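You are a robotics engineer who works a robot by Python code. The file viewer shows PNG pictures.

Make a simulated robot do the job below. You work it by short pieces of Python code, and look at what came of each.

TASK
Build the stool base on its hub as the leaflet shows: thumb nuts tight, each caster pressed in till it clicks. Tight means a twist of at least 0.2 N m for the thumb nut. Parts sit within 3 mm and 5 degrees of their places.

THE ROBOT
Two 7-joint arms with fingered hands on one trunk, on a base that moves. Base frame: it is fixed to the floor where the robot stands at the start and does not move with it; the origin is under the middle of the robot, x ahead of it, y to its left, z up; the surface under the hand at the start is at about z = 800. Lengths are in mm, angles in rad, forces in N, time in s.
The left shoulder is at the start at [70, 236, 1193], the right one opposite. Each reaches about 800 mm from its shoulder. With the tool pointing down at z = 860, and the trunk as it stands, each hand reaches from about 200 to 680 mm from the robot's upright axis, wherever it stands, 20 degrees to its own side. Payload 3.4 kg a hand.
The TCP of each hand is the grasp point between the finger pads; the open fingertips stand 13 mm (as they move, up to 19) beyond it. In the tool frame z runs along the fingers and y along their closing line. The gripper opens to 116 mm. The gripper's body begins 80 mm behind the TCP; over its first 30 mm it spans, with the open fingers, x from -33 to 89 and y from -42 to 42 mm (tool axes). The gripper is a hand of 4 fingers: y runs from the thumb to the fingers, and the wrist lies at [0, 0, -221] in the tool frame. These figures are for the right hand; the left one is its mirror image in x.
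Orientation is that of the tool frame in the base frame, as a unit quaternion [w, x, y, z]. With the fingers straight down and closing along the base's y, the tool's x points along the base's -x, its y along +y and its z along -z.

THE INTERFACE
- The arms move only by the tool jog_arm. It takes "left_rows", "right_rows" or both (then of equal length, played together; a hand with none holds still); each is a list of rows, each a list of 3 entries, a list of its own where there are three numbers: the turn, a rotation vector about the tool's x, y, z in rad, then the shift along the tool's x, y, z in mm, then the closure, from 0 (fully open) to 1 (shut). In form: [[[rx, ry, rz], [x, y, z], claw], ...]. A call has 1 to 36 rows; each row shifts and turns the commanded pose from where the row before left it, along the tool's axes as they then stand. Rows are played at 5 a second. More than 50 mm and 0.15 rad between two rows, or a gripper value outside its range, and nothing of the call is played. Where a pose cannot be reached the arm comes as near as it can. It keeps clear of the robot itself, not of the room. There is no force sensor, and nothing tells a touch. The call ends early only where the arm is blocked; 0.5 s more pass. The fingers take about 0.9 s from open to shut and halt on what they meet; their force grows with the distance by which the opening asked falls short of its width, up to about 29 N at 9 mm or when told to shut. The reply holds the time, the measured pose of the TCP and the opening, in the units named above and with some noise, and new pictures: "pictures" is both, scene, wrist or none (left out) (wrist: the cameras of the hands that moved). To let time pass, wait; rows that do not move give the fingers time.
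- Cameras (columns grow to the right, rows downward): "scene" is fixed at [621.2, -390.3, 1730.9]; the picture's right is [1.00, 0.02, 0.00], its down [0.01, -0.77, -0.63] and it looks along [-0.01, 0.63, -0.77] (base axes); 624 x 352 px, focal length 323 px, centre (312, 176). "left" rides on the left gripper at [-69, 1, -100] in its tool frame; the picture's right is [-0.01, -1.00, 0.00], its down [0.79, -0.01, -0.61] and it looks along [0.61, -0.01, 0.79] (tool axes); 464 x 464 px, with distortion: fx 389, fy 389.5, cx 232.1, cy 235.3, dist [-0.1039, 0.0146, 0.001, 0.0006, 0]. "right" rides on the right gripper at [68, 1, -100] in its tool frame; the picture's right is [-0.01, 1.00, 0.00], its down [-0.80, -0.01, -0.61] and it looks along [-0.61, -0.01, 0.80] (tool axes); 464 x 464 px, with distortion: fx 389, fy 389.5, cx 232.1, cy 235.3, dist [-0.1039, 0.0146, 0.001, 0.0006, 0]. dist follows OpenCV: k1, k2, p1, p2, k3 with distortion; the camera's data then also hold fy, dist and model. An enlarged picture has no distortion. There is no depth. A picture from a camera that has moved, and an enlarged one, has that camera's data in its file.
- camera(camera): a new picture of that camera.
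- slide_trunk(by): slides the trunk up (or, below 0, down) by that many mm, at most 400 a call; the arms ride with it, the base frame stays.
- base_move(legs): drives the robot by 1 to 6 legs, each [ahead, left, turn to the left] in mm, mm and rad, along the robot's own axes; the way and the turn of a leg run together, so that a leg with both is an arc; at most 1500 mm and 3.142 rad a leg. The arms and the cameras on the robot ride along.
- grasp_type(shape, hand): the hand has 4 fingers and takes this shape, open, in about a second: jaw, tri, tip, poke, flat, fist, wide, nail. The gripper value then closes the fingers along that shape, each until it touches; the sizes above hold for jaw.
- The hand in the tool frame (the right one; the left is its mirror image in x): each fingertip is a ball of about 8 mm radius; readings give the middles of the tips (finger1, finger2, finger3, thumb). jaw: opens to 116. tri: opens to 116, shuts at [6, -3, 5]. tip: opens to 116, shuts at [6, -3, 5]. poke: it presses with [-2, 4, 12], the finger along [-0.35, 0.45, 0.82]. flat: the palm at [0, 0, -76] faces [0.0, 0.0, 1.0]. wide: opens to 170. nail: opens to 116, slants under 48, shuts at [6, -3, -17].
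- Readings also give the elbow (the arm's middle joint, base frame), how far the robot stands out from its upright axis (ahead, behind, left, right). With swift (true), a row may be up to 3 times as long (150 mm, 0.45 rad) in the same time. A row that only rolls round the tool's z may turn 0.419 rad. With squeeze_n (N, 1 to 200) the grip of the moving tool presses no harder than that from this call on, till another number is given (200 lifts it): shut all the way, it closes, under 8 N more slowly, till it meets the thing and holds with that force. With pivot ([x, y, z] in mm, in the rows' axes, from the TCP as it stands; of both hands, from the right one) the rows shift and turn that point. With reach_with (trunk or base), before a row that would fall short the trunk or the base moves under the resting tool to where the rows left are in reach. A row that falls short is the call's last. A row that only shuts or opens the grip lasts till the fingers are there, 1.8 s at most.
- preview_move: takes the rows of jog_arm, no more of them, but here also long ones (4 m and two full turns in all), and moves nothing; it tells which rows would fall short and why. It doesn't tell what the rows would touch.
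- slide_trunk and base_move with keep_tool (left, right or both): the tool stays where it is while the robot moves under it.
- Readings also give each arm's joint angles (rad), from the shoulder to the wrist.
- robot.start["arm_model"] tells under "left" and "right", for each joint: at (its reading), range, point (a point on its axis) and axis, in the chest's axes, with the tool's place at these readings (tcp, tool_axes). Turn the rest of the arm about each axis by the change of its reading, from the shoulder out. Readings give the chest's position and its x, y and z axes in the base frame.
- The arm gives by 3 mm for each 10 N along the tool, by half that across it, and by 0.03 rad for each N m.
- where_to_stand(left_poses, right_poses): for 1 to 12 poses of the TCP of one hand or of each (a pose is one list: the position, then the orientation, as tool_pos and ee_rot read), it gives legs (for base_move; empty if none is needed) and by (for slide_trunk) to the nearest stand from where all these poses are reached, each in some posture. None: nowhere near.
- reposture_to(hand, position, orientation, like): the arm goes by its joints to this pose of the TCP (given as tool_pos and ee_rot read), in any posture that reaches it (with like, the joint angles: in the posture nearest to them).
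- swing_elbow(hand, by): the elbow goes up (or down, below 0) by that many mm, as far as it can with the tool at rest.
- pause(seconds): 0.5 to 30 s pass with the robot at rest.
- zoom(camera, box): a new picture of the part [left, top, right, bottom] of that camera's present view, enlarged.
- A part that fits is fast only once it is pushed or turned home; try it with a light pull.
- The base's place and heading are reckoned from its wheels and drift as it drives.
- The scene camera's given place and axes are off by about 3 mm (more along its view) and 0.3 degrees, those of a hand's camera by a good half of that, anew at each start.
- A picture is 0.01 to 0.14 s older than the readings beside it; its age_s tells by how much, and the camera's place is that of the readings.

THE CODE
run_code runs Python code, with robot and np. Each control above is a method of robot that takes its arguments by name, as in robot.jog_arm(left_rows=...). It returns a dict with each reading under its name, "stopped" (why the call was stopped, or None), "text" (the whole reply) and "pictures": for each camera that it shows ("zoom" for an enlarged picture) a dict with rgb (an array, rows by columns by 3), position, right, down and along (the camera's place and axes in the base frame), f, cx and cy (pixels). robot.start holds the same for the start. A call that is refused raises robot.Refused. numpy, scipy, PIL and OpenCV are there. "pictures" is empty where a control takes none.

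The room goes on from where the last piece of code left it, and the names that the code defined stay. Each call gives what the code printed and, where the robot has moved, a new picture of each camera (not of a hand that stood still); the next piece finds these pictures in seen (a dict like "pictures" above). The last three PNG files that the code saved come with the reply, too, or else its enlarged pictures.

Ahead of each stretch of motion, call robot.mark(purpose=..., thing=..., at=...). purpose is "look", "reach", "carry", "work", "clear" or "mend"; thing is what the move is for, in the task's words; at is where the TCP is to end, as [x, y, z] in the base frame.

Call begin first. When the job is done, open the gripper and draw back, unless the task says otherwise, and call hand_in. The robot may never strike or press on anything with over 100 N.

Request:
begin()

```text
The code runs in /workdir/runs/start0.
t: 0.0
left_tool_pos: [310.2, 364.8, 1152.8]
left_ee_rot: [0.0, 0.0, 1.0, -0.001]
left_grip_width: 115.9
left_shape: jaw
left_fingertips: [[-19.3, 66.9, 4.9], [19.1, 66.0, 4.8], [18.7, -65.8, 4.4], [-18.7, -66.0, 5.3]]
left_joint angles: [0.552, 1.684, 0.054, 2.157, -1.122, 2.004, -0.915]
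left_elbow: [76.9, 507.1, 1237.3]
right_tool_pos: [473.1, 47.1, 1087.5]
right_ee_rot: [0.0, 0.0, 1.0, -0.001]
right_grip_width: 115.9
right_shape: jaw
right_fingertips: [[19.0, 66.1, 4.9], [-18.7, 66.3, 4.6], [-19.3, -66.7, 4.9], [18.7, -66.0, 5.0]]
right_joint angles: [1.663, 0.04, -1.309, 1.248, -1.567, 1.85, 2.791]
right_elbow: [343.6, -219.1, 1228.5]
trunk travel left (down, up): [-700.0, 240.0]
robot x, y, heading: [0.2, -4.7, -0.002]
stands out: [518.0, 263.0, 578.0, 294.0]
chest position: [2.1, 1.7, 1193.5]
chest axes: [[1.0, 0.0, -0.0023], [0.0, 1.0, -0.0016], [0.0023, 0.0016, 1.0]]
at 0 s; pictures: scene, right, left
```

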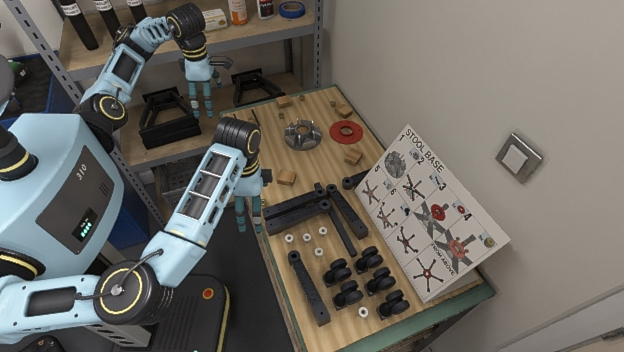

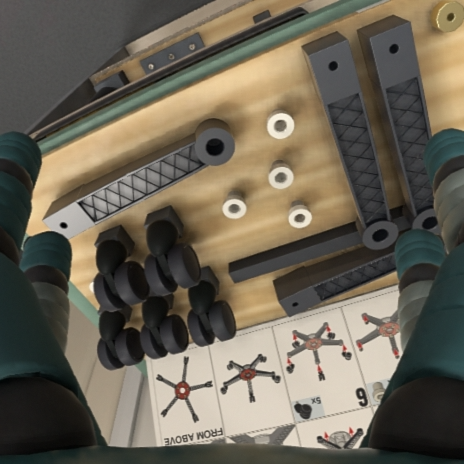

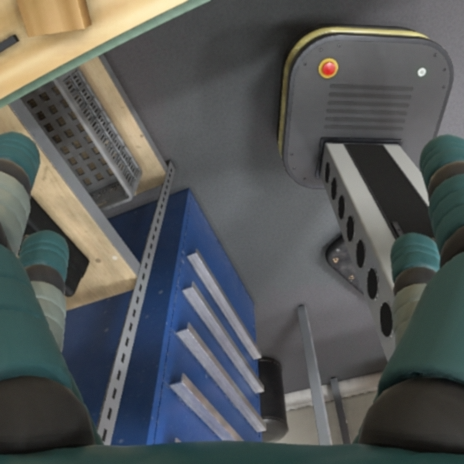

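```python
import json, cv2
from PIL import Image
print(robot.start.keys())
print(json.dumps(robot.start["arm_model"]))
def save(p,name,scale=1):
    im=Image.fromarray(p['rgb'])
    if scale!=1: im=im.resize((int(im.width*scale),int(im.height*scale)),Image.LANCZOS)
    im.save(name)
r=robot.zoom(camera='scene',box=[350,115,520,310])
print(r['text']); p=r['pictures']['zoom']; print({k:v for k,v in p.items() if k!='rgb'},p['rgb'].shape)
save(p,'z1.png')
r=robot.zoom(camera='scene',box=[250,80,390,200]); save(r['pictures']['zoom'],'z2.png')
r=robot.zoom(camera='scene',box=[250,170,420,340]); save(r['pictures']['zoom'],'z3.png')
```

```text
dict_keys(['stopped', 'text', 't', 'left_tool_pos', 'left_ee_rot', 'left_grip_width', 'left_shape', 'left_fingertips', 'left_joint angles', 'left_elbow', 'right_tool_pos', 'right_ee_rot', 'right_grip_width', 'right_shape', 'right_fingertips', 'right_joint angles', 'right_elbow', 'trunk travel left (down, up)', 'robot x, y, heading', 'stands out', 'chest position', 'chest axes', 'pictures', 'arm_model'])
{"left": {"at": [0.551, 1.68512, 0.05393, 2.15723, -1.12155, 2.00294, -0.91368], "range": [[-1.15192, 2.96706], [-0.40143, 2.56563], [-2.56563, 2.56563], [0.03491, 2.51327], [-2.86234, 2.86234], [-2.00713, 2.00713], [-3.00197, 3.00197]], "point": [[67.3, 167.2, 0.5], [67.3, 234.1, 0.6], [62.3, 315.6, 8.7], [74.4, 505.6, 43.9], [155.7, 475.3, 96.2], [303.7, 360.6, 183.0], [303.9, 360.7, 128.0]], "axis": [[0.0, -1.0, -0.0016], [0.8508, -0.0009, 0.5256], [0.0599, -0.9933, -0.0986], [0.5672, 0.1152, -0.8155], [-0.7173, 0.5555, -0.4205], [0.6108, 0.7918, 0.0041], [-0.0039, -0.0021, 1.0]], "slides": [false, false, false, false, false, false, false], "tcp": [304.6, 361.1, -38.4], "tool_axes": [[-1.0, 0.0, -0.0039], [0.0, 1.0, 0.0021], [0.0039, 0.0021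, -1.0]]}, "right": {"at": [1.66382, 0.04049, -1.30917, 1.24756, -1.56696, 1.8504, 2.79061], "range": [[-1.15192, 2.96706], [-0.40143, 2.56563], [-2.56563, 2.56563], [0.03491, 2.51327], [-2.86234, 2.86234], [-2.00713, 2.00713], [-3.00197, 3.00197]], "point": [[67.3, -171.1, 0.0], [67.3, -238.0, -0.1], [148.9, -241.4, 7.7], [339.7, -221.5, 33.4], [398.6, -143.8, 60.7], [466.6, 42.3, 118.3], [466.9, 42.4, 63.3]], "axis": [[0.0, -1.0, -0.0016], [0.0951, 0.0016, -0.9955], [0.9946, -0.0407, 0.095], [-0.1023, -0.26, 0.9602], [0.3296, 0.9019, 0.2793], [-0.939, 0.344, -0.0029], [0.004, 0.0023, -1.0]], "slides": [false, false, false, false, false, false, false], "tcp": [467.5, 42.8, -103.1], "tool_axes": [[-1.0, 0.0002, -0.004], [0.0002, 1.0, 0.0023], [0.004, 0.0023, -1.0]]}}
1.81 times; it has an f, cx and cy of its own
{'position': array([ 621.2, -390.3, 1730.9]), 'right': array([0.9999, 0.0154, 0.    ]), 'down': array([ 0.012 , -0.7747, -0.6323]), 'along': array([-0.0098,  0.6322, -0.7747]), 'f': 583.8, 'cx': 90.0, 'cy': 110.1, 'age_s': 0.127} (352, 624, 3)
at 0 s; pictures: z1.png, z2.png, z3.png
```

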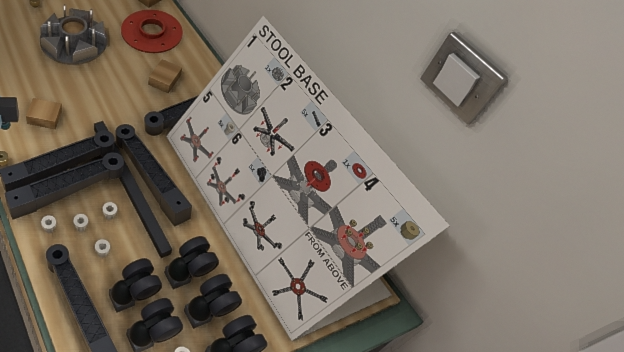

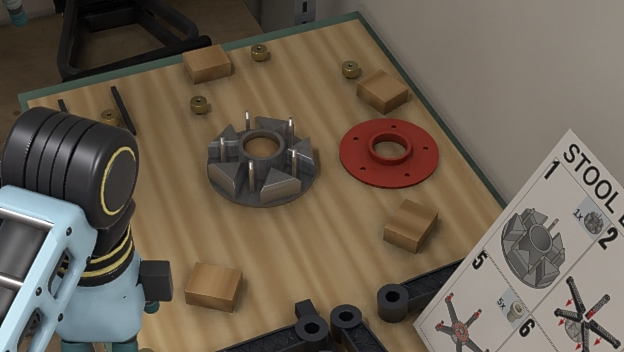

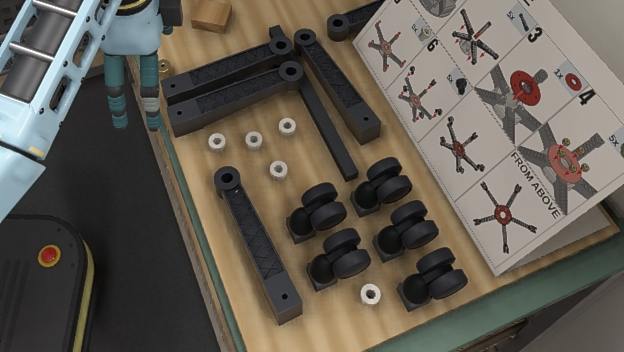

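```python
S0=robot.start['pictures']['scene']
print({k:v for k,v in S0.items() if k!='rgb'})
def mosaic(box,k=6,cam='scene'):
    # box in native px; returns camera dict at zoom k
    W,H=(624,352) if cam=='scene' else (464,464)
    w,h=W/k,H/k
    l,t,r_,b=box
    nx=int(np.ceil((r_-l)/(w-3))); ny=int(np.ceil((b-t)/(h-3)))
    out=np.zeros((int((b-t)*k),int((r_-l)*k),3),np.uint8)
    f0=None
    for j in range(ny):
        for i in range(nx):
            x0=min(l+i*(w-3),W-w); y0=min(t+j*(h-3),H-h)
            p=robot.zoom(camera=cam,box=[x0,y0,x0+w,y0+h])['pictures']['zoom']
            if f0 is None:
                f0=p['f']; CX=p['cx']+(x0-l)*k; CY=p['cy']+(y0-t)*k; p0=p
            s=f0/p['f']
            M=np.array([[s,0,CX-s*p['cx']],[0,s,CY-s*p['cy']]])
            wr=cv2.warpAffine(p['rgb'],M,(out.shape[1],out.shape[0]),flags=cv2.INTER_CUBIC)
            m=np.zeros(p['rgb'].shape[:2],np.uint8); m[2:-2,2:-2]=255
            m=cv2.warpAffine(m,M,(out.shape[1],out.shape[0]),flags=cv2.INTER_NEAREST)>0
            out[m]=wr[m]
    d=dict(p0); d['rgb']=out; d['cx']=CX; d['cy']=CY; d['f']=f0
    return d
ML=mosaic([350,120,520,310]); save(ML,'leaf.png')
print({k:v for k,v in ML.items() if k!='rgb'},ML['rgb'].shape)
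MA=mosaic([215,80,400,200]); save(MA,'a.png')
MB=mosaic([250,170,430,340]); save(MB,'b.png')
for M in (MA,MB): print({k:v for k,v in M.items() if k!='rgb'},M['rgb'].shape)
```

```text
{'position': array([ 621.2, -390.3, 1730.9]), 'right': array([0.9999, 0.0154, 0.    ]), 'down': array([ 0.012 , -0.7747, -0.6323]), 'along': array([-0.0098,  0.6322, -0.7747]), 'f': 323.4, 'cx': 312.0, 'cy': 176.0, 'age_s': 0.127}
{'position': array([ 621.2, -390.3, 1730.9]), 'right': array([0.9999, 0.0154, 0.    ]), 'down': array([ 0.012 , -0.7747, -0.6323]), 'along': array([-0.0098,  0.6322, -0.7747]), 'f': 1939.4, 'cx': -227.7, 'cy': 335.8, 'age_s': 0.127} (1140, 1020, 3)
{'position': array([ 621.2, -390.3, 1730.9]), 'right': array([0.9999, 0.0154, 0.    ]), 'down': array([ 0.012 , -0.7747, -0.6323]), 'along': array([-0.0098,  0.6322, -0.7747]), 'f': 1939.4, 'cx': 581.8, 'cy': 575.7, 'age_s': 0.127} (720, 1110, 3)
{'position': array([ 621.2, -390.3, 1730.9]), 'right': array([0.9999, 0.0154, 0.    ]), 'down': array([ 0.012 , -0.7747, -0.6323]), 'along': array([-0.0098,  0.6322, -0.7747]), 'f': 1939.4, 'cx': 372.0, 'cy': 36.0, 'age_s': 0.127} (1020, 1080, 3)
at 0 s; pictures: leaf.png, a.png, b.png
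```

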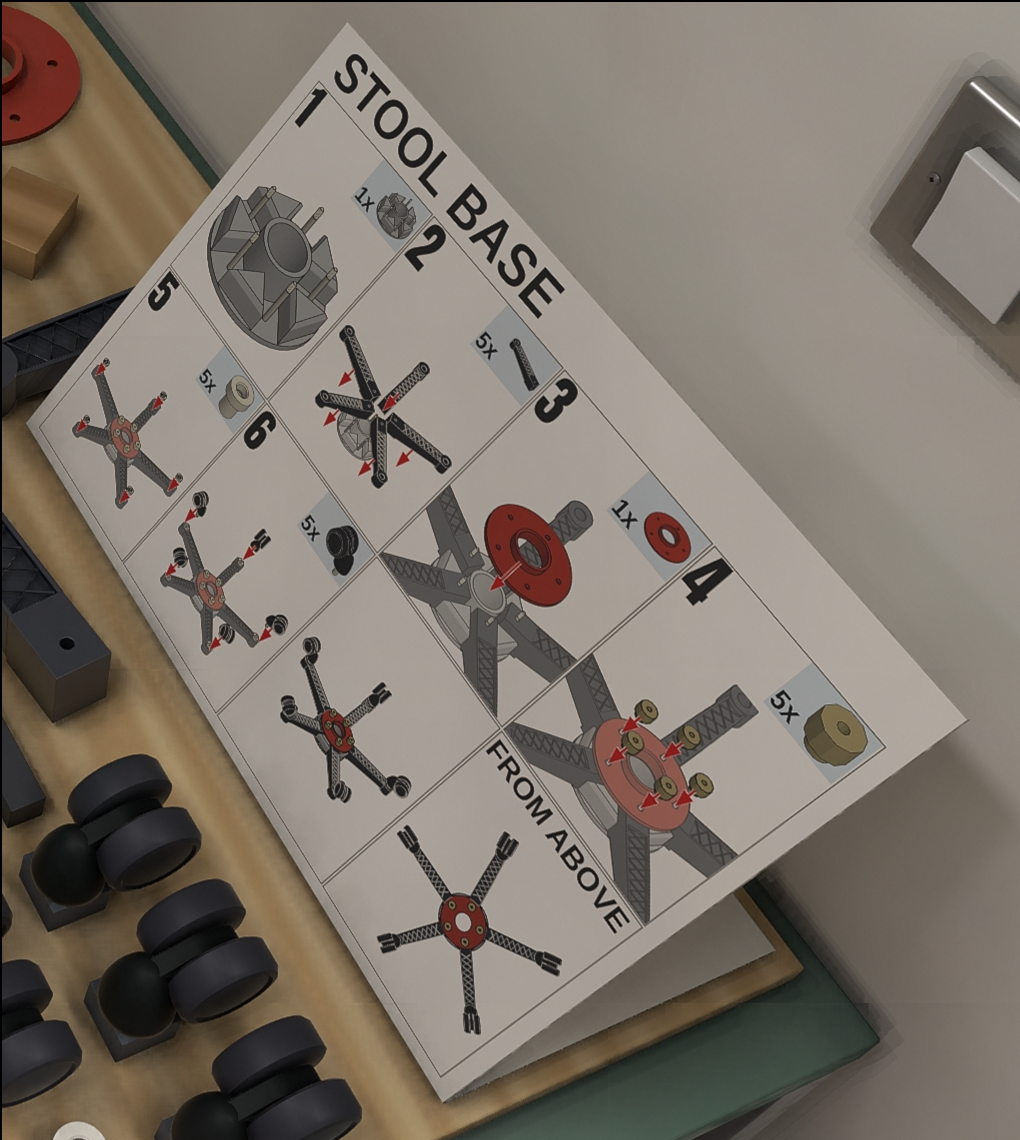

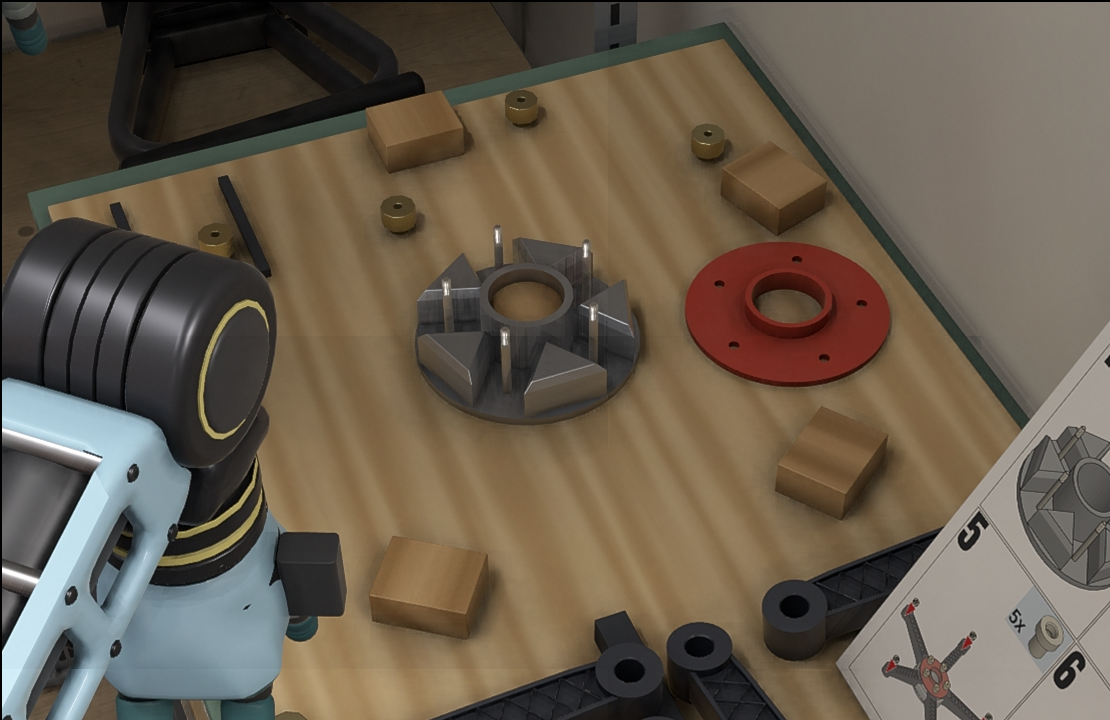

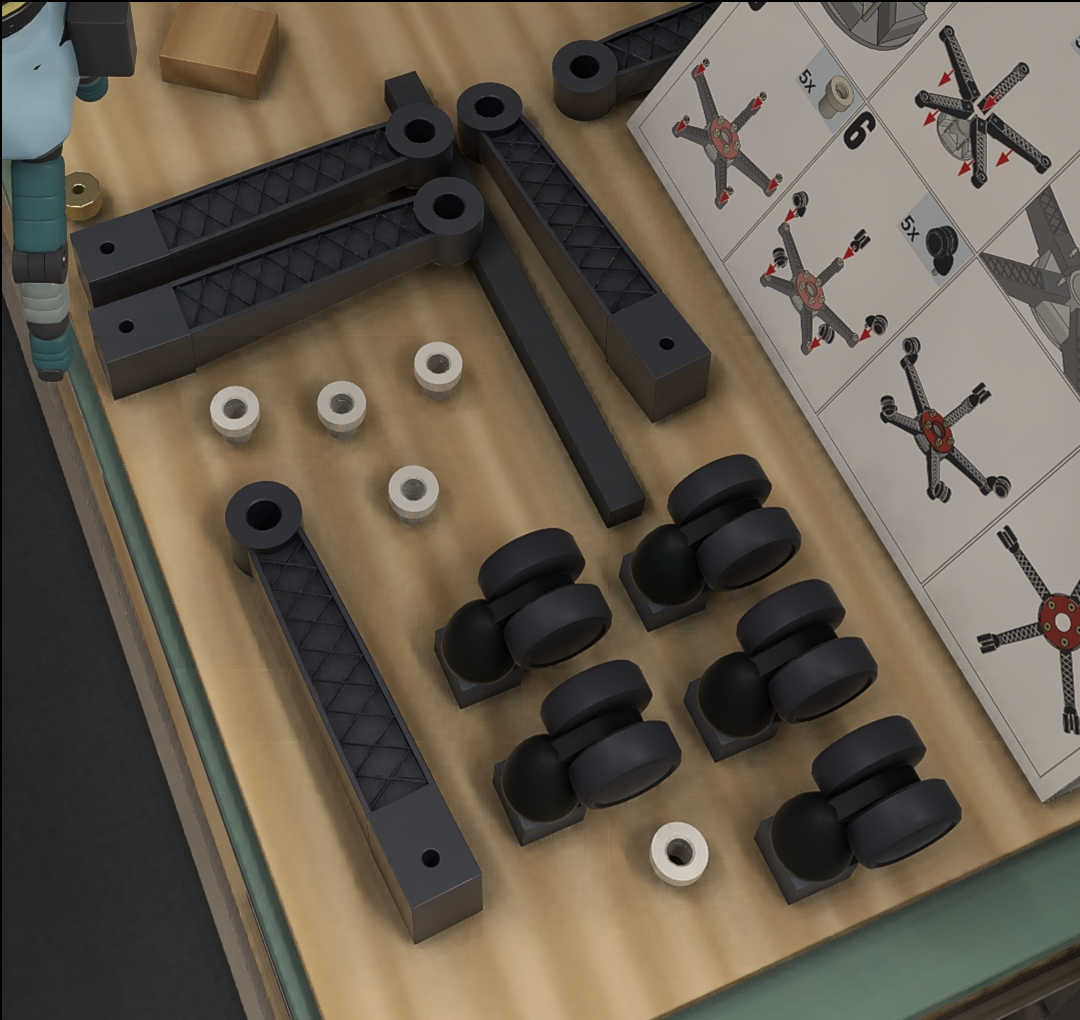

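```python
R0=robot.start['pictures']['right']
print({k:v for k,v in R0.items() if k!='rgb'})
MR=mosaic([0,0,464,464],k=3,cam='right'); save(MR,'r.png')
print({k:v for k,v in MR.items() if k!='rgb'},MR['rgb'].shape)
MLh=mosaic([0,0,232,232],k=3,cam='left'); save(MLh,'l.png')
```

```text
{'position': array([ 403.8,   47.4, 1188.5]), 'right': array([9.2e-03, 1.0e+00, 1.0e-04]), 'down': array([ 0.7951, -0.0074,  0.6064]), 'along': array([ 0.6063, -0.0055, -0.7953]), 'f': 389.0, 'cx': 232.1, 'cy': 235.3, 'fy': 389.5, 'dist': array([-0.1039,  0.0146,  0.001 ,  0.0006,  0.    ]), 'model': 'radial', 'age_s': 0.103}
{'position': array([ 403.8,   47.4, 1188.5]), 'right': array([9.2e-03, 1.0e+00, 1.0e-04]), 'down': array([ 0.7951, -0.0074,  0.6064]), 'along': array([ 0.6063, -0.0055, -0.7953]), 'f': 1033.9, 'cx': 671.4, 'cy': 680.0, 'age_s': 0.103} (1392, 1392, 3)
at 0 s; pictures: r.png, l.png
```

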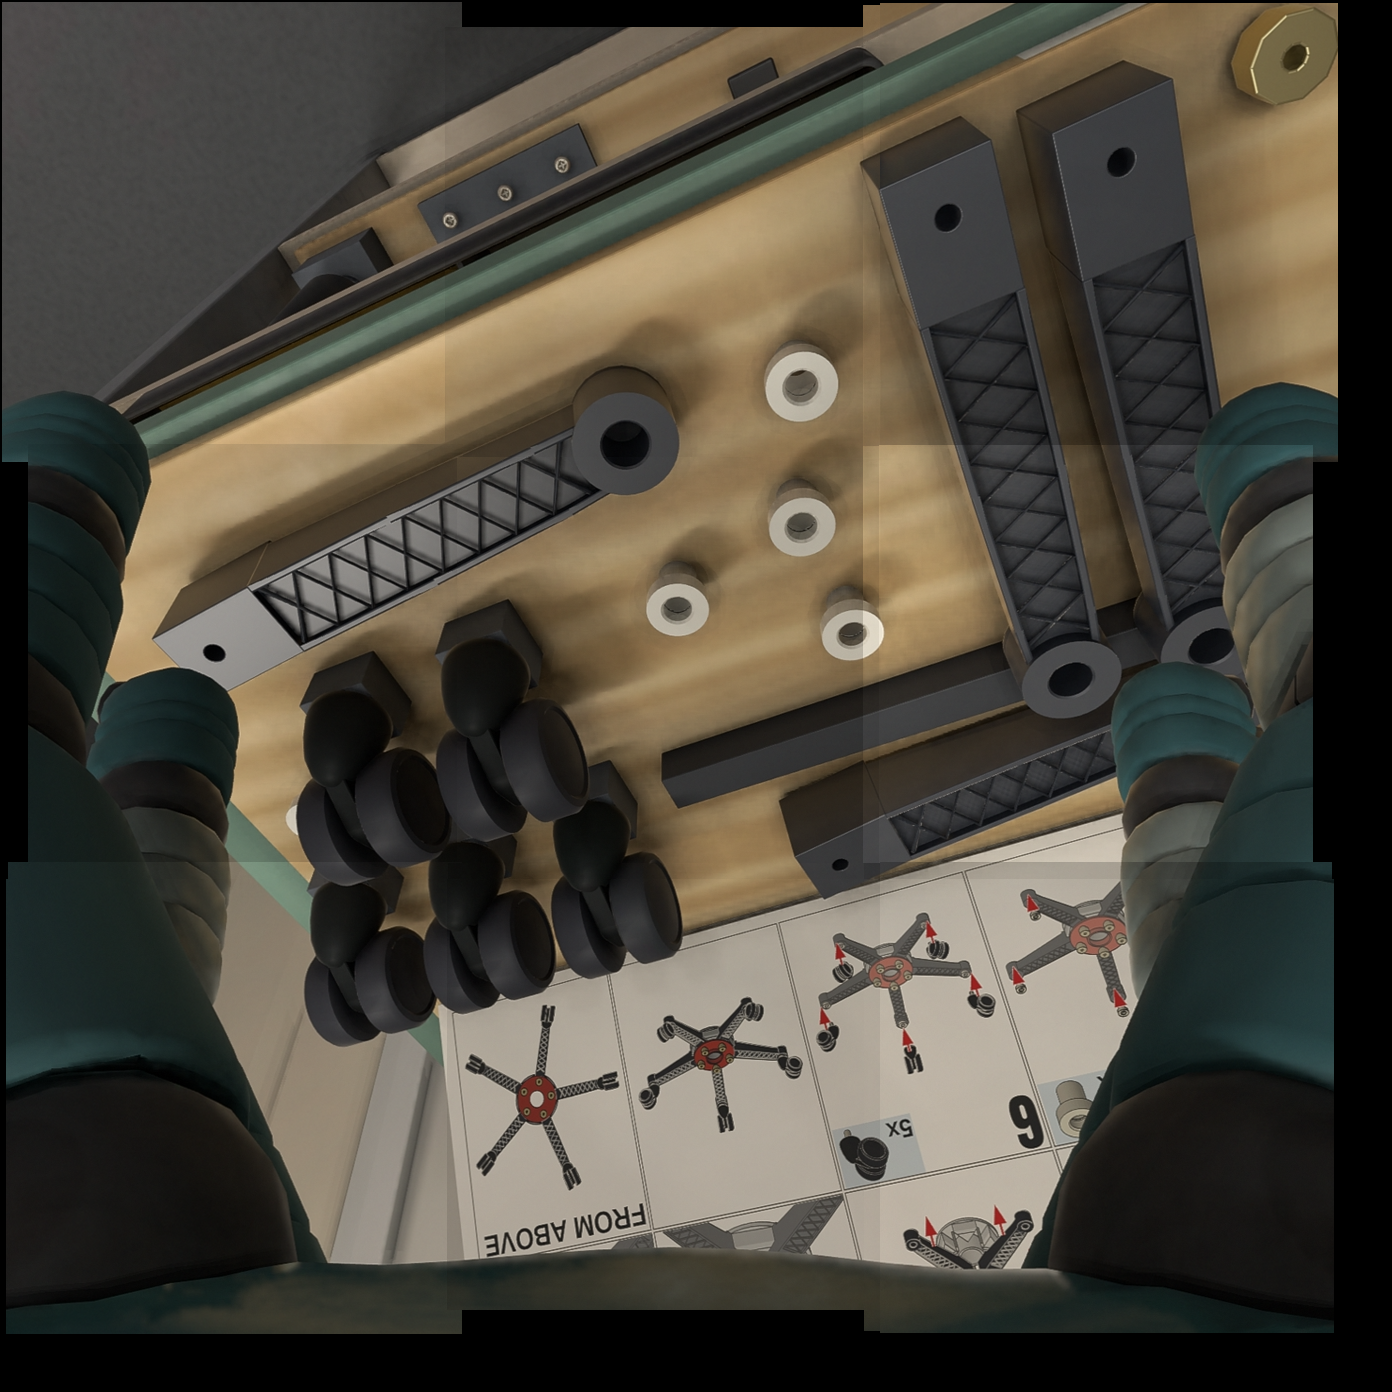

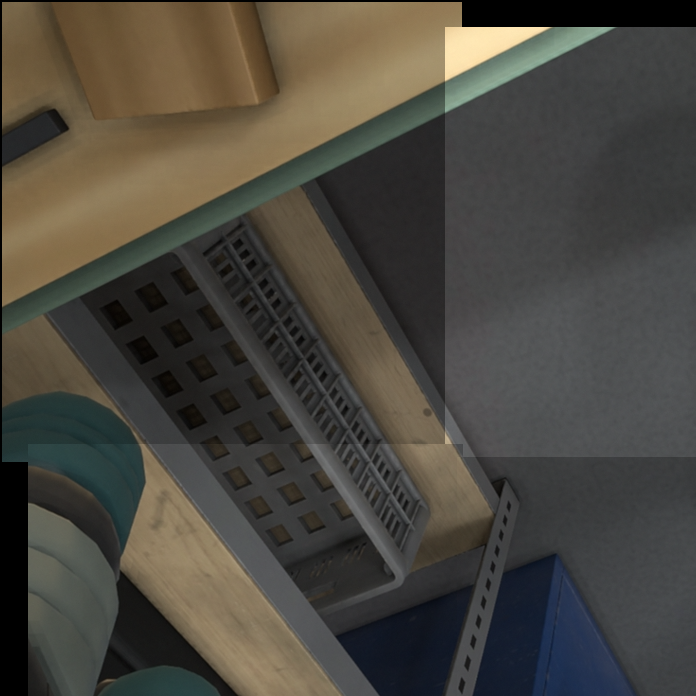

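```python
from scipy.spatial.transform import Rotation as Rot
np.set_printoptions(precision=2,suppress=True,linewidth=160)
def axes(c):
    A=np.array([c['right'],c['down'],c['along']],float).T
    U,_,Vt=np.linalg.svd(A); return U@Vt
def ray(c,u,v):
    if 'dist' in c:
        K=np.array([[c['f'],0,c['cx']],[0,c.get('fy',c['f']),c['cy']],[0,0,1]])
        x,y=cv2.undistortPoints(np.array([[[u,v]]],float),K,np.array(c['dist']))[0,0]
    else:
        x,y=(u-c['cx'])/c['f'],(v-c['cy'])/c['f']
    d=axes(c)@np.array([x,y,1.]); return np.array(c['position'],float),d/np.linalg.norm(d)
def onz(c,u,v,z):
    o,d=ray(c,u,v); return o+d*(z-o[2])/d[2]
def proj(c,P):
    P=np.atleast_2d(np.array(P,float)); q=(P-c['position'])@axes(c)
    x,y=q[:,0]/q[:,2],q[:,1]/q[:,2]
    if 'dist' in c:
        k1,k2,p1,p2,k3=c['dist']; r2=x*x+y*y; g=1+k1*r2+k2*r2*r2+k3*r2**3
        x,y=x*g+2*p1*x*y+p2*(r2+2*x*x), y*g+p1*(r2+2*y*y)+2*p2*x*y
    o=np.stack([c['f']*x+c['cx'],c.get('fy',c['f'])*y+c['cy']],1)
    return o[0] if len(o)==1 else o
def tri(*obs):
    A=np.zeros((3,3)); b=np.zeros(3); rs=[]
    for c,u,v in obs:
        o,d=ray(c,u,v); M=np.eye(3)-np.outer(d,d); A+=M; b+=M@o; rs.append((o,M))
    P=np.linalg.solve(A,b); return P,max(np.linalg.norm(M@(P-o)) for o,M in rs)
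pts={'A_sock':((263,514),(624,444)),'A_hole':((430,858),(213,652)),'B_hole':((126,326),(947,217)),'B_sock':((448,206),(1071,679)),
'C_hole':((107,247),(1121,161)),'C_sock':((419,130),(1213,645)),'D_hole':((666,344),(839,863)),
'b1':((234,408),(801,385)),'b2':((341,405),(802,526)),'b3':((438,365),(852,634)),'b4':((413,490),(677,609)),'nut':((79,189),(1295,58)),
'Bcorner_bot':((114,398),(861,163)),'Bcorner_top':((106,361),(881,191)),'bar_end':((607,527),(662,753)),'Abot':((415,942),(153,637))}
for k,(a,b) in pts.items():
    print(k,*tri((MB,*a),(MR,*b)))
```

```text
A_sock [560.87  29.31 843.64] 0.3766188130159608
A_hole [ 641.8  -135.63  856.73] 0.699925406495959
B_hole [484.35 131.67 848.72] 0.08091523687300795
B_sock [653.39 202.73 861.44] 1.1754908377220383
C_hole [469.26 181.7  847.16] 0.15590878778236736
C_sock [637.62 254.02 861.05] 1.335495422368545
D_hole [765.15 121.87 855.92] 0.6742435244631788
b1 [542.61  91.89 835.44] 0.029890425293713146
b2 [598.15  95.32 835.44] 0.8513672675341841
b3 [648.29 119.14 836.39] 0.9713858022383712
b4 [635.19  47.23 836.98] 0.4709632547217943
nut [445.5  236.18 823.59] 0.6251684941968022
Bcorner_bot [476.25 109.93 810.92] 0.1671571975997098
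Bcorner_top [476.33 110.12 850.08] 0.08735500919222074
bar_end [733.61  39.68 813.63] 0.2518191366853051
Abot [ 638.18 -164.93  846.81] 2.713918096472587
at 0 s; pictures: none, as the robot has not moved
```

```python
from PIL import ImageDraw
MT=mosaic([210,75,510,352]); 
def topview(c,z,x0,x1,y0,y1,s=1.0,grid=50,name=None,marks=()):
    # image: right = +x, up = +y
    xs=np.arange(x0,x1,1/s); ys=np.arange(y1,y0,-1/s)
    X,Y=np.meshgrid(xs,ys); P=np.stack([X.ravel(),Y.ravel(),np.full(X.size,z)],1)
    uv=proj(c,P).astype(np.float32)
    im=cv2.remap(c['rgb'],uv[:,0].reshape(X.shape),uv[:,1].reshape(X.shape),cv2.INTER_CUBIC)
    im=np.ascontiguousarray(im)
    if grid:
        for x in np.arange(np.ceil(x0/grid)*grid,x1,grid):
            u=int(round((x-x0)*s)); cv2.line(im,(u,0),(u,12),(0,255,255),1); cv2.putText(im,str(int(x)),(u+2,24),0,0.4,(0,255,255),1)
            for y in np.arange(np.ceil(y0/grid)*grid,y1,grid):
                v=int(round((y1-y)*s)); cv2.drawMarker(im,(u,v),(0,255,255),cv2.MARKER_CROSS,5,1)
        for y in np.arange(np.ceil(y0/grid)*grid,y1,grid):
            v=int(round((y1-y)*s)); cv2.putText(im,str(int(y)),(2,v),0,0.4,(0,255,255),1)
    for m in marks:
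        cv2.drawMarker(im,(int(round((m[0]-x0)*s)),int(round((y1-m[1])*s))),(255,0,255),cv2.MARKER_CROSS,11,1)
    if name: Image.fromarray(im).save(name)
    return im
topview(MT,811,250,1150,-250,800,1.3,name='top.png')
src=np.float32([[347,22],[968,719],[443,1103],[25,421]])
dst=np.float32([[0,0],[1500,0],[1500,1060],[0,1060]])
Hh=cv2.getPerspectiveTransform(src,dst)
Image.fromarray(cv2.warpPerspective(ML['rgb'],Hh,(1500,1060),flags=cv2.INTER_CUBIC)).save('leaf2.png')
```

```text
at 0 s; pictures: top.png, leaf2.png
```

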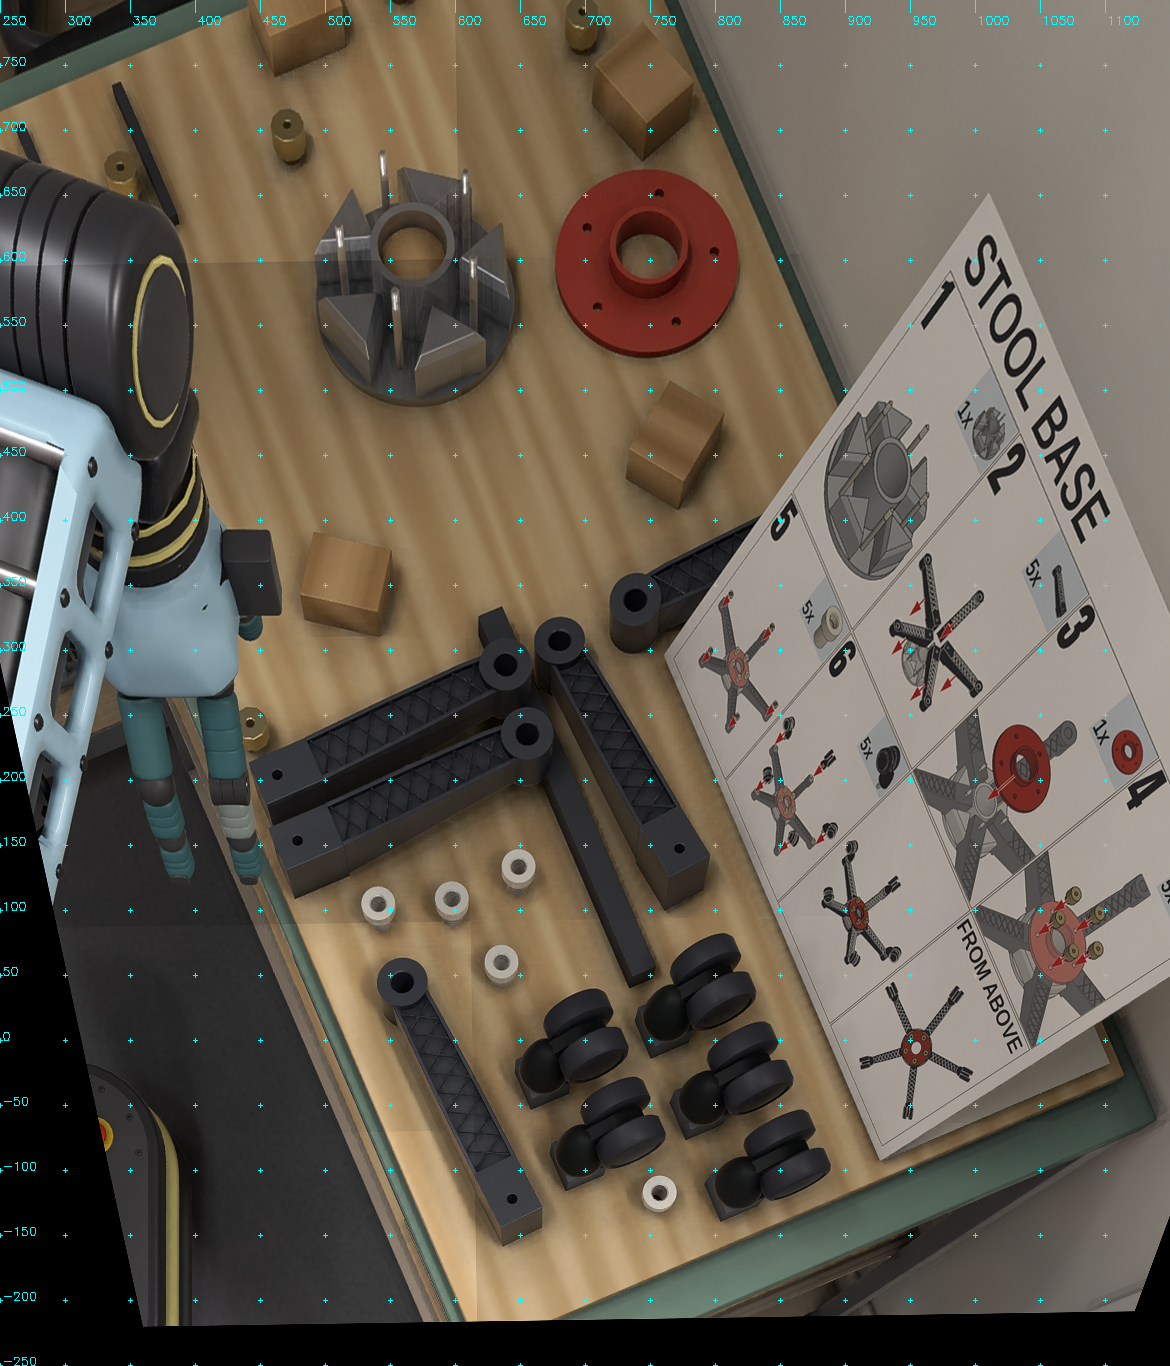

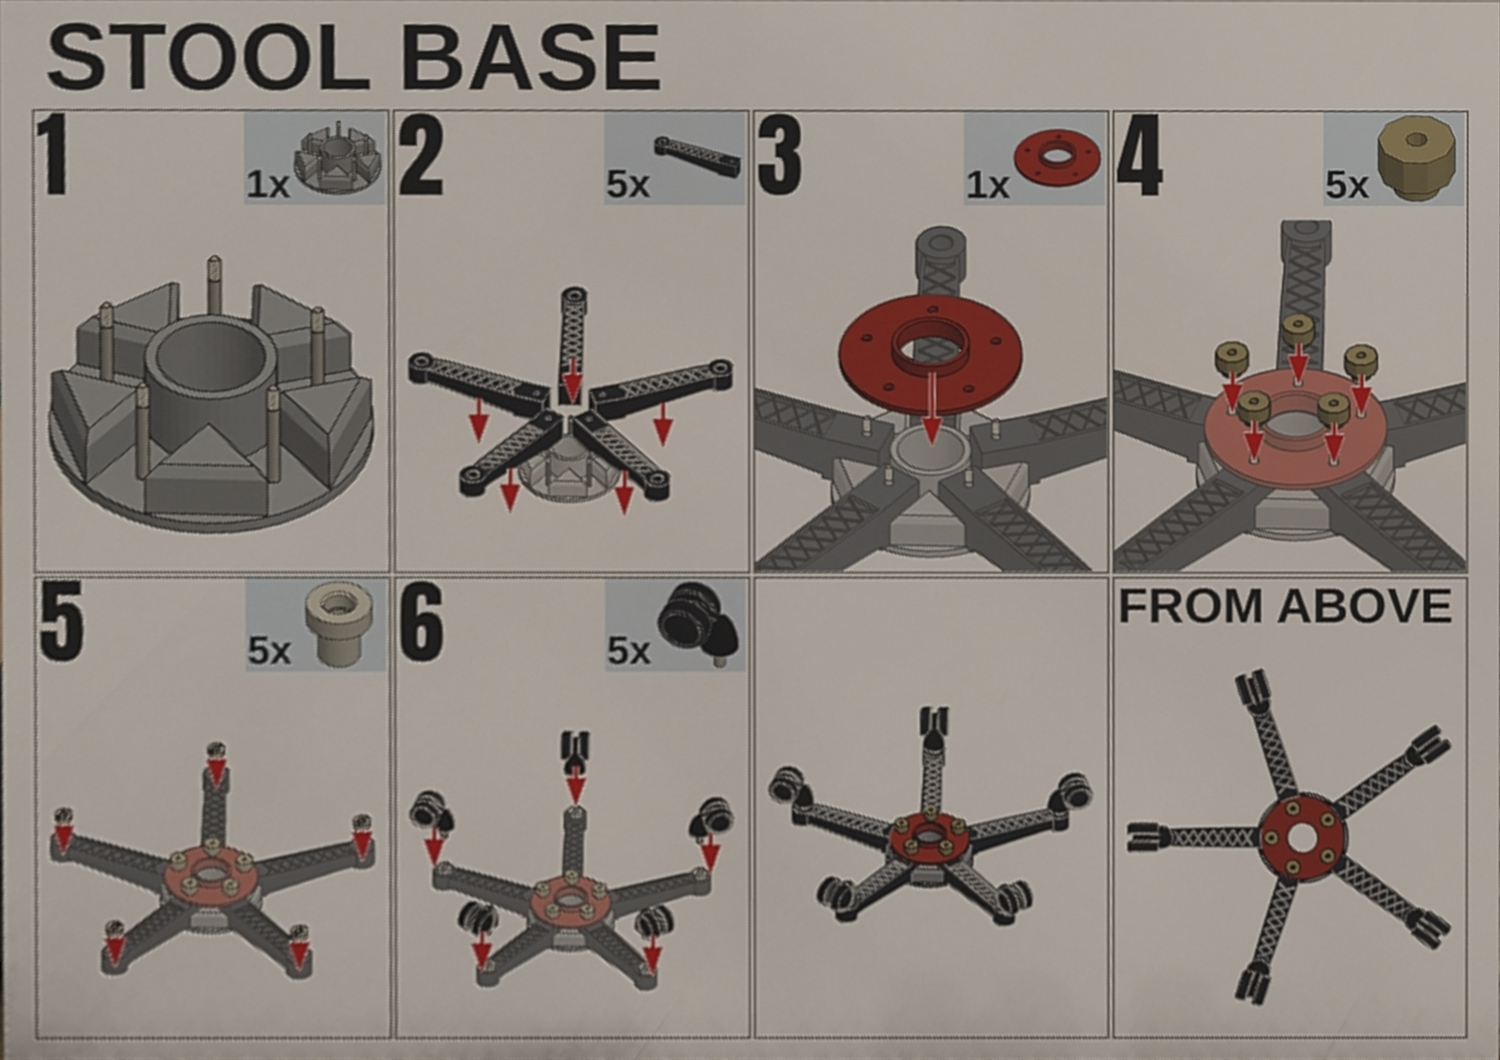

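```python
MF=mosaic([0,0,624,352],k=2.5); save(MF,'full.png')
MC=mosaic([90,200,330,352],k=5); save(MC,'base.png')
L0=robot.start['pictures']['left']
r=robot.zoom(camera='left',box=[0,0,464,464]); LZ=r['pictures']['zoom']; save(LZ,'lz.png',2)
print({k:v for k,v in LZ.items() if k!='rgb'})
```

```text
{'position': array([ 377.9,  367.1, 1254.4]), 'right': array([ 0.01, -1.  ,  0.  ]), 'down': array([-0.8 , -0.01,  0.61]), 'along': array([-0.61, -0.01, -0.8 ]), 'f': 358.2, 'cx': 232.5, 'cy': 236.2, 'age_s': 0.127}
at 0 s; pictures: full.png, base.png, lz.png
```

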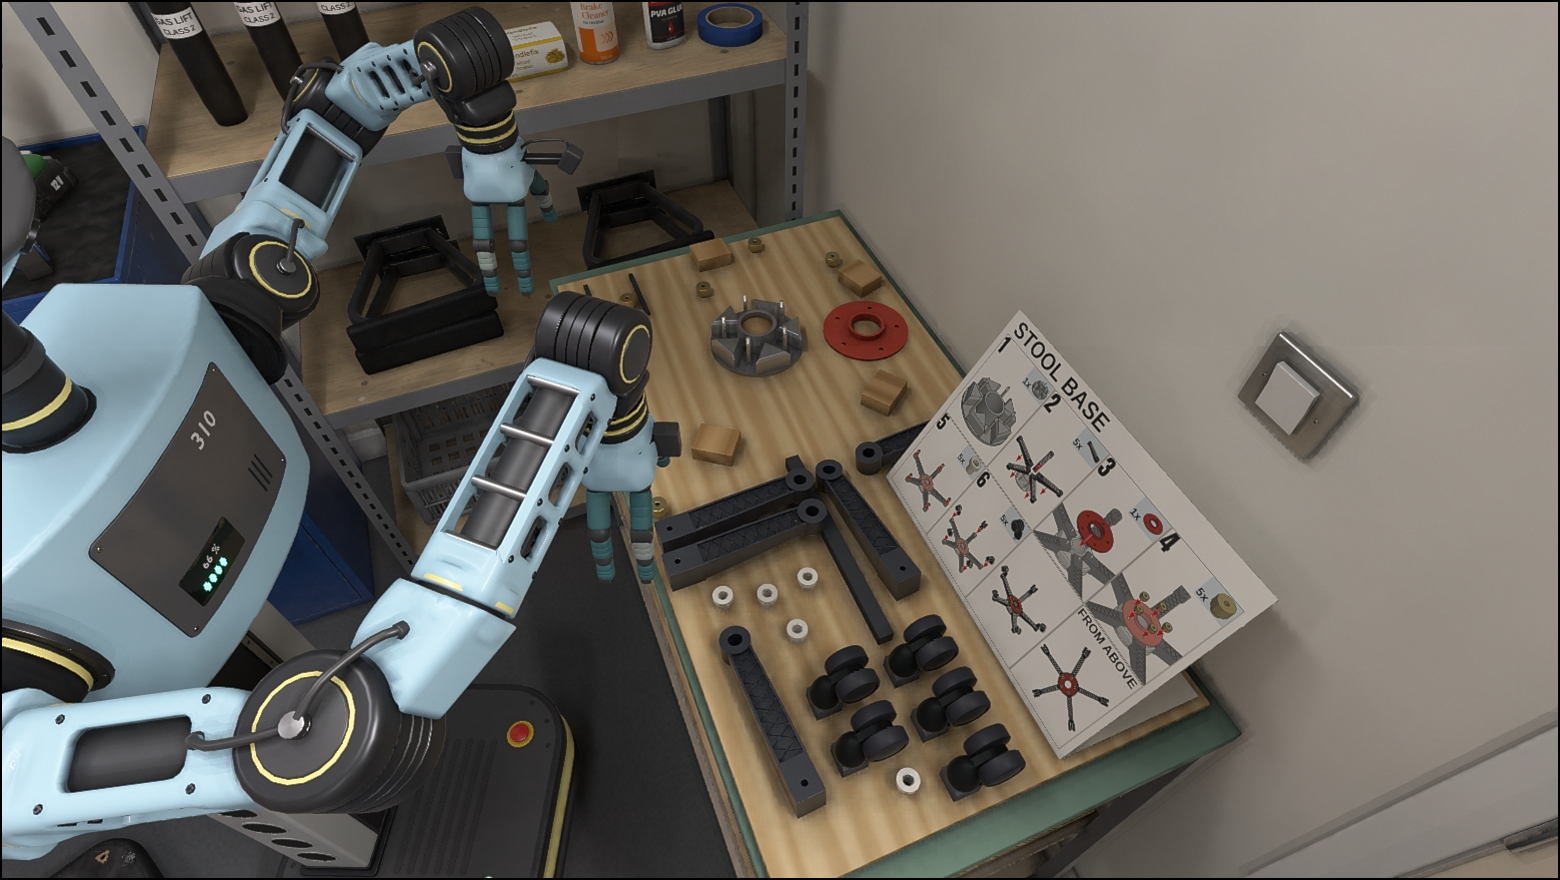

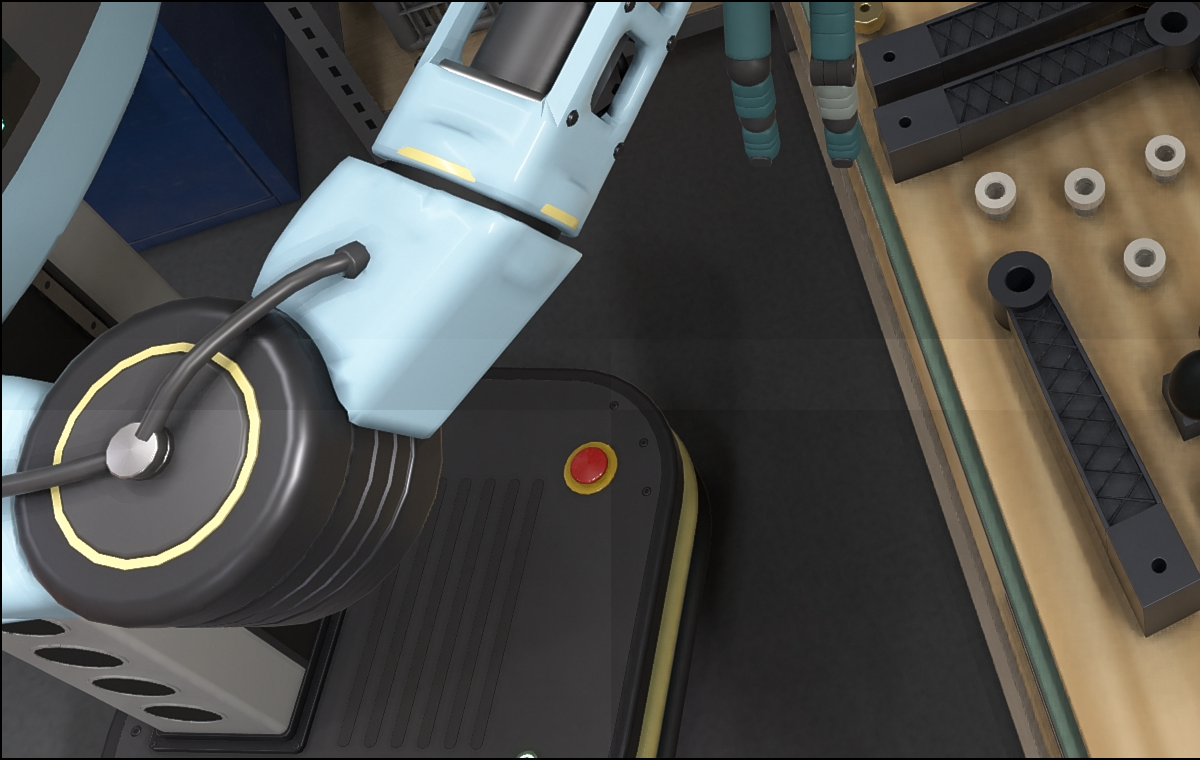

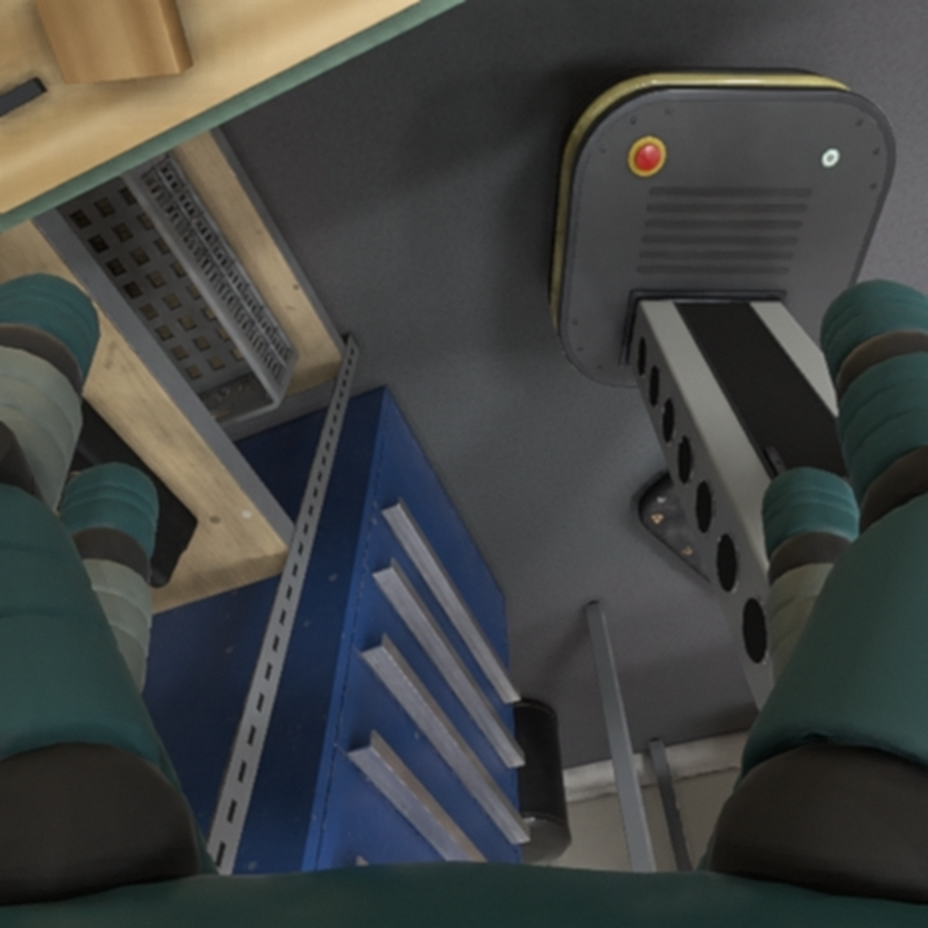

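```python
P,e=tri((MC,589,465),(LZ,647/2,156/2)); print('estop',P,e)
zb=P[2]-15
for uv in [(720,86),(660,86),(590,130),(570,170),(560,330),(893,160),(850,92)]:
    print(uv,onz(LZ,uv[0]/2,uv[1]/2,zb))
for uv in [(697,490),(680,440),(660,750),(600,372),(500,368)]:
    print('MC',uv,onz(MC,*uv,zb),onz(MC,*uv,zb-100))
print('shelf post foot',tri((LZ,350/2,340/2),(MF,415,570)), onz(LZ,350/2,340/2,0), onz(LZ,215/2,130/2,80))
print('cabinet',onz(LZ,387/2,388/2,0),onz(LZ,505/2,600/2,0),onz(MC,300,203,0))
print('other legs', onz(LZ,593/2,603/2,0),onz(LZ,657/2,742/2,0))
# table corners (board) and rim
for nm,c,uv in [('farleft',MA,(722,40)),('nearleft',MA,(49,206)),('rim farleft',MA,(726,22)),('rim nearleft',MA,(28,193)),('farright',MF,(1210,703)),('rim farright',MF,(1241,733)),('front',MB,(325,1019)),('front',MB,(100,430)),('right',MB,(590,1019)),('rimfront',MB,(297,1019))]:
    print(nm,onz(c,*uv,811))
print('R front edge', onz(MR,155,462,811),onz(MR,1150,5,811),'rim',onz(MR,150,425,800),onz(MR,1070,10,800))
print('under',tri((MR,378,156),(MF,724,846)), [onz(MR,378,156,z) for z in (0,100,200,400,600)])
print('shelf edge',[onz(MF,787,62,z) for z in (1100,1200,1300)],[onz(MF,165,183,z) for z in (1100,1200,1300)])
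print('shelf2 edge',[onz(MF,322,415,z) for z in (500,600,700)],tri((MF,322,415),(LZ,290/2,545/2)))
```

```text
estop [138.18 122.8  247.28] 1.261319308233921
(720, 86) [220.29  40.17 232.28]
(660, 86) [219.65 116.49 232.28]
(590, 130) [167.4  199.62 232.28]
(570, 170) [117.2  221.05 232.28]
(560, 330) [-119.74  213.56  232.28]
(893, 160) [ 133.6  -212.86  232.28]
(850, 92) [ 214.87 -127.51  232.28]
MC (697, 490) [235.74 106.73 232.28] [210.01 139.89 132.28]
MC (680, 440) [211.74 152.38 232.28] [184.42 188.6  132.28]
MC (660, 750) [ 242.72 -106.48  232.28] [217.46 -87.54 132.28]
MC (600, 372) [123.05 216.6  232.28] [ 89.81 257.09 132.28]
MC (500, 368) [ 26.23 219.07 232.28] [-13.47 259.73 132.28]
shelf post foot (array([-253.92,  576.46,   33.94]), np.float64(12.508029248519424)) [-257.09  581.81    0.  ] [131.32 740.97  80.  ]
cabinet [-363.31  516.59    0.  ] [-983.36  251.99    0.  ] [-355.09  512.08   -0.  ]
other legs [-992.87   26.67    0.  ] [-1616.22  -243.8      0.  ]
farleft [711.96 908.55 811.  ]
nearleft [218.01 700.33 811.  ]
rim farleft [715.88 932.56 811.  ]
rim nearleft [199.94 714.56 811.  ]
farright [1114.65  -25.84  811.  ]
rim farright [1138.65  -60.16  811.  ]
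front [ 597.74 -189.39  811.  ]
front [470.9   91.11 811.  ]
right [ 712.49 -187.62  811.  ]
rimfront [ 585.61 -189.58  811.  ]
R front edge [ 581.31 -158.46  811.  ] [432.79 193.9  811.  ] rim [ 570.57 -161.47  800.  ] [434.73 173.23 800.  ]
under (array([ 533.27, -123.98,  513.85]), np.float64(7.433790681449791)) [array([ 620.15, -260.38,   -0.  ]), array([ 601.95, -234.49,  100.  ]), array([ 583.75, -208.59,  200.  ]), array([ 547.34, -156.8 ,  400.  ]), array([ 510.93, -105.  ,  600.  ])]
shelf edge [array([ 612.37,  919.24, 1100.  ]), array([ 613.77,  711.68, 1200.  ]), array([ 615.17,  504.11, 1300.  ])] [array([-230.06,  562.72, 1100.  ]), array([ -95.13,  411.67, 1200.  ]), array([  39.8 ,  260.61, 1300.  ])]
shelf2 edge [array([-318.54,  664.93,  500.  ]), array([-242.19,  579.2 ,  600.  ]), array([-165.85,  493.47,  700.  ])] (array([-242.76,  581.22,  595.2 ]), np.float64(2.5552650251973237))
at 0 s; pictures: none, as the robot has not moved
```

```python
TH=np.radians(23.1); cT,sT=np.cos(TH),np.sin(TH)
RT=np.array([[cT,-sT,0],[sT,cT,0],[0,0,1]])
def T2B(p): return RT@np.array(p,float)
def B2T(p): return RT.T@np.array(p,float)
def plane(c,a,b):
    o,d1=ray(c,*a); _,d2=ray(c,*b); n=np.cross(d1,d2); n/=np.linalg.norm(n); return n,n@o
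def edge(c1,a1,b1,c2,a2,b2,v=-100):
    n1,k1=plane(c1,a1,b1); n2,k2=plane(c2,a2,b2)
    return B2T(np.linalg.solve(np.array([n1,n2,RT[:,1]]),[k1,k2,v]))
print('outer edge under table',edge(MR,(378,156),(640,27),MC,(1025,757),(775,20)))
for z in (100,200,400,600,700,760): print(z,B2T(onz(MR,378,156,z)),B2T(onz(MC,1025,757,z)))
AM=robot.start['arm_model']
def fk(h,q):
    m=AM[h]; R=np.eye(3); t=np.zeros(3); pts=[]; axs=[]
    for i in range(7):
        a=np.array(m['axis'][i]); a=a/np.linalg.norm(a); p=np.array(m['point'][i])
        pts.append(R@p+t); axs.append(R@a)
        Ri=Rot.from_rotvec(a*(q[i]-m['at'][i])).as_matrix()
        t=t+R@(p-Ri@p); R=R@Ri
    T=np.array(m['tool_axes']).T
    return R@np.array(m['tcp'])+t, R@T, np.array(pts), np.array(axs)
for h in ('left','right'):
    p,R,pts_,ax=fk(h,robot.start[h+'_joint angles']); print(p+robot.start['chest position'],robot.start[h+'_tool_pos'],pts_[3]+robot.start['chest position'])
for j4 in (0.035,0.2,0.4,0.6,0.8,1.2,2.0,2.5):
    q=list(AM['left']['at']); q[3]=j4; p,R,pts_,ax=fk('left',q); print(j4,np.linalg.norm(pts_[5]-pts_[1]))
p,R,pts_,ax=fk('left',np.zeros(7)); print(p,R,pts_,ax)
# leaflet
for nm,uv in [('bl',(25,421)),('br',(443,1103)),('back r',(776,952))]: print(nm,B2T(onz(ML,*uv,811)))
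for z in (950,1000,1050,1080,1100): print(z,B2T(onz(ML,347,22,z)),B2T(onz(ML,968,719,z)))
print('E sock',B2T(onz(MB,584,65,843.6)),'D sock',B2T(onz(MB,489,106,843.6)))
```

```text
outer edge under table [ 460.4  -100.    212.27]
100 [ 461.69 -451.85  100.  ] [ 464.28 -287.17  100.  ]
200 [ 455.1  -420.89  200.  ] [ 461.46 -306.52  200.  ]
400 [ 441.94 -358.97  400.  ] [ 455.81 -345.22  400.  ]
600 [ 428.77 -297.04  600.  ] [ 450.17 -383.91  600.  ]
700 [ 422.18 -266.08  700.  ] [ 447.35 -403.26  700.  ]
760 [ 418.23 -247.5   760.  ] [ 445.66 -414.87  760.  ]
[ 306.72  362.87 1155.26] [310.2, 364.8, 1152.8] [  76.62  507.34 1237.15]
[ 469.32   44.84 1090.11] [473.1, 47.1, 1087.5] [ 341.82 -219.67 1226.68]
0.035 577.9715400198317
0.2 579.90345158139
0.4 576.971386610772
0.6 568.2900508386122
0.8 553.946918013158
1.2 508.90964102351563
2.0 360.8976864152933
2.5 238.05836994842906
[  69.04  235.47 -797.85] [[ 0.  1.  0.]
 [ 1. -0.  0.]
 [ 0.  0. -1.]] [[  67.3   167.2     0.5 ]
 [  67.3   234.1     0.6 ]
 [  67.42  234.28  -81.45]
 [  96.54  234.53 -272.86]
 [  68.02  234.72 -370.07]
 [  68.47  235.12 -576.45]
 [  68.6   235.24 -631.45]] [[ 0. -1. -0.]
 [ 1. -0.  0.]
 [-0. -0.  1.]
 [-0. -1. -0.]
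 [-0. -0.  1.]
 [-0. -1. -0.]
 [-0. -0.  1.]]
bl [815.8  -24.34 811.  ]
br [ 816.2  -449.35  811.  ]
back r [1007.66 -450.17  811.  ]
950 [1069.5   81.7  950. ] [1070.94 -419.99  950.  ]
1000 [1027.8    37.88 1000.  ] [1029.15 -431.69 1000.  ]
1050 [ 986.1    -5.94 1050.  ] [ 987.36 -443.39 1050.  ]
1080 [ 961.09  -32.24 1080.  ] [ 962.28 -450.41 1080.  ]
1100 [ 944.41  -49.77 1100.  ] [ 945.57 -455.09 1100.  ]
E sock [798.3    0.69 843.6 ] D sock [734.59  -5.69 843.6 ]
at 0 s; pictures: none, as the robot has not moved
```

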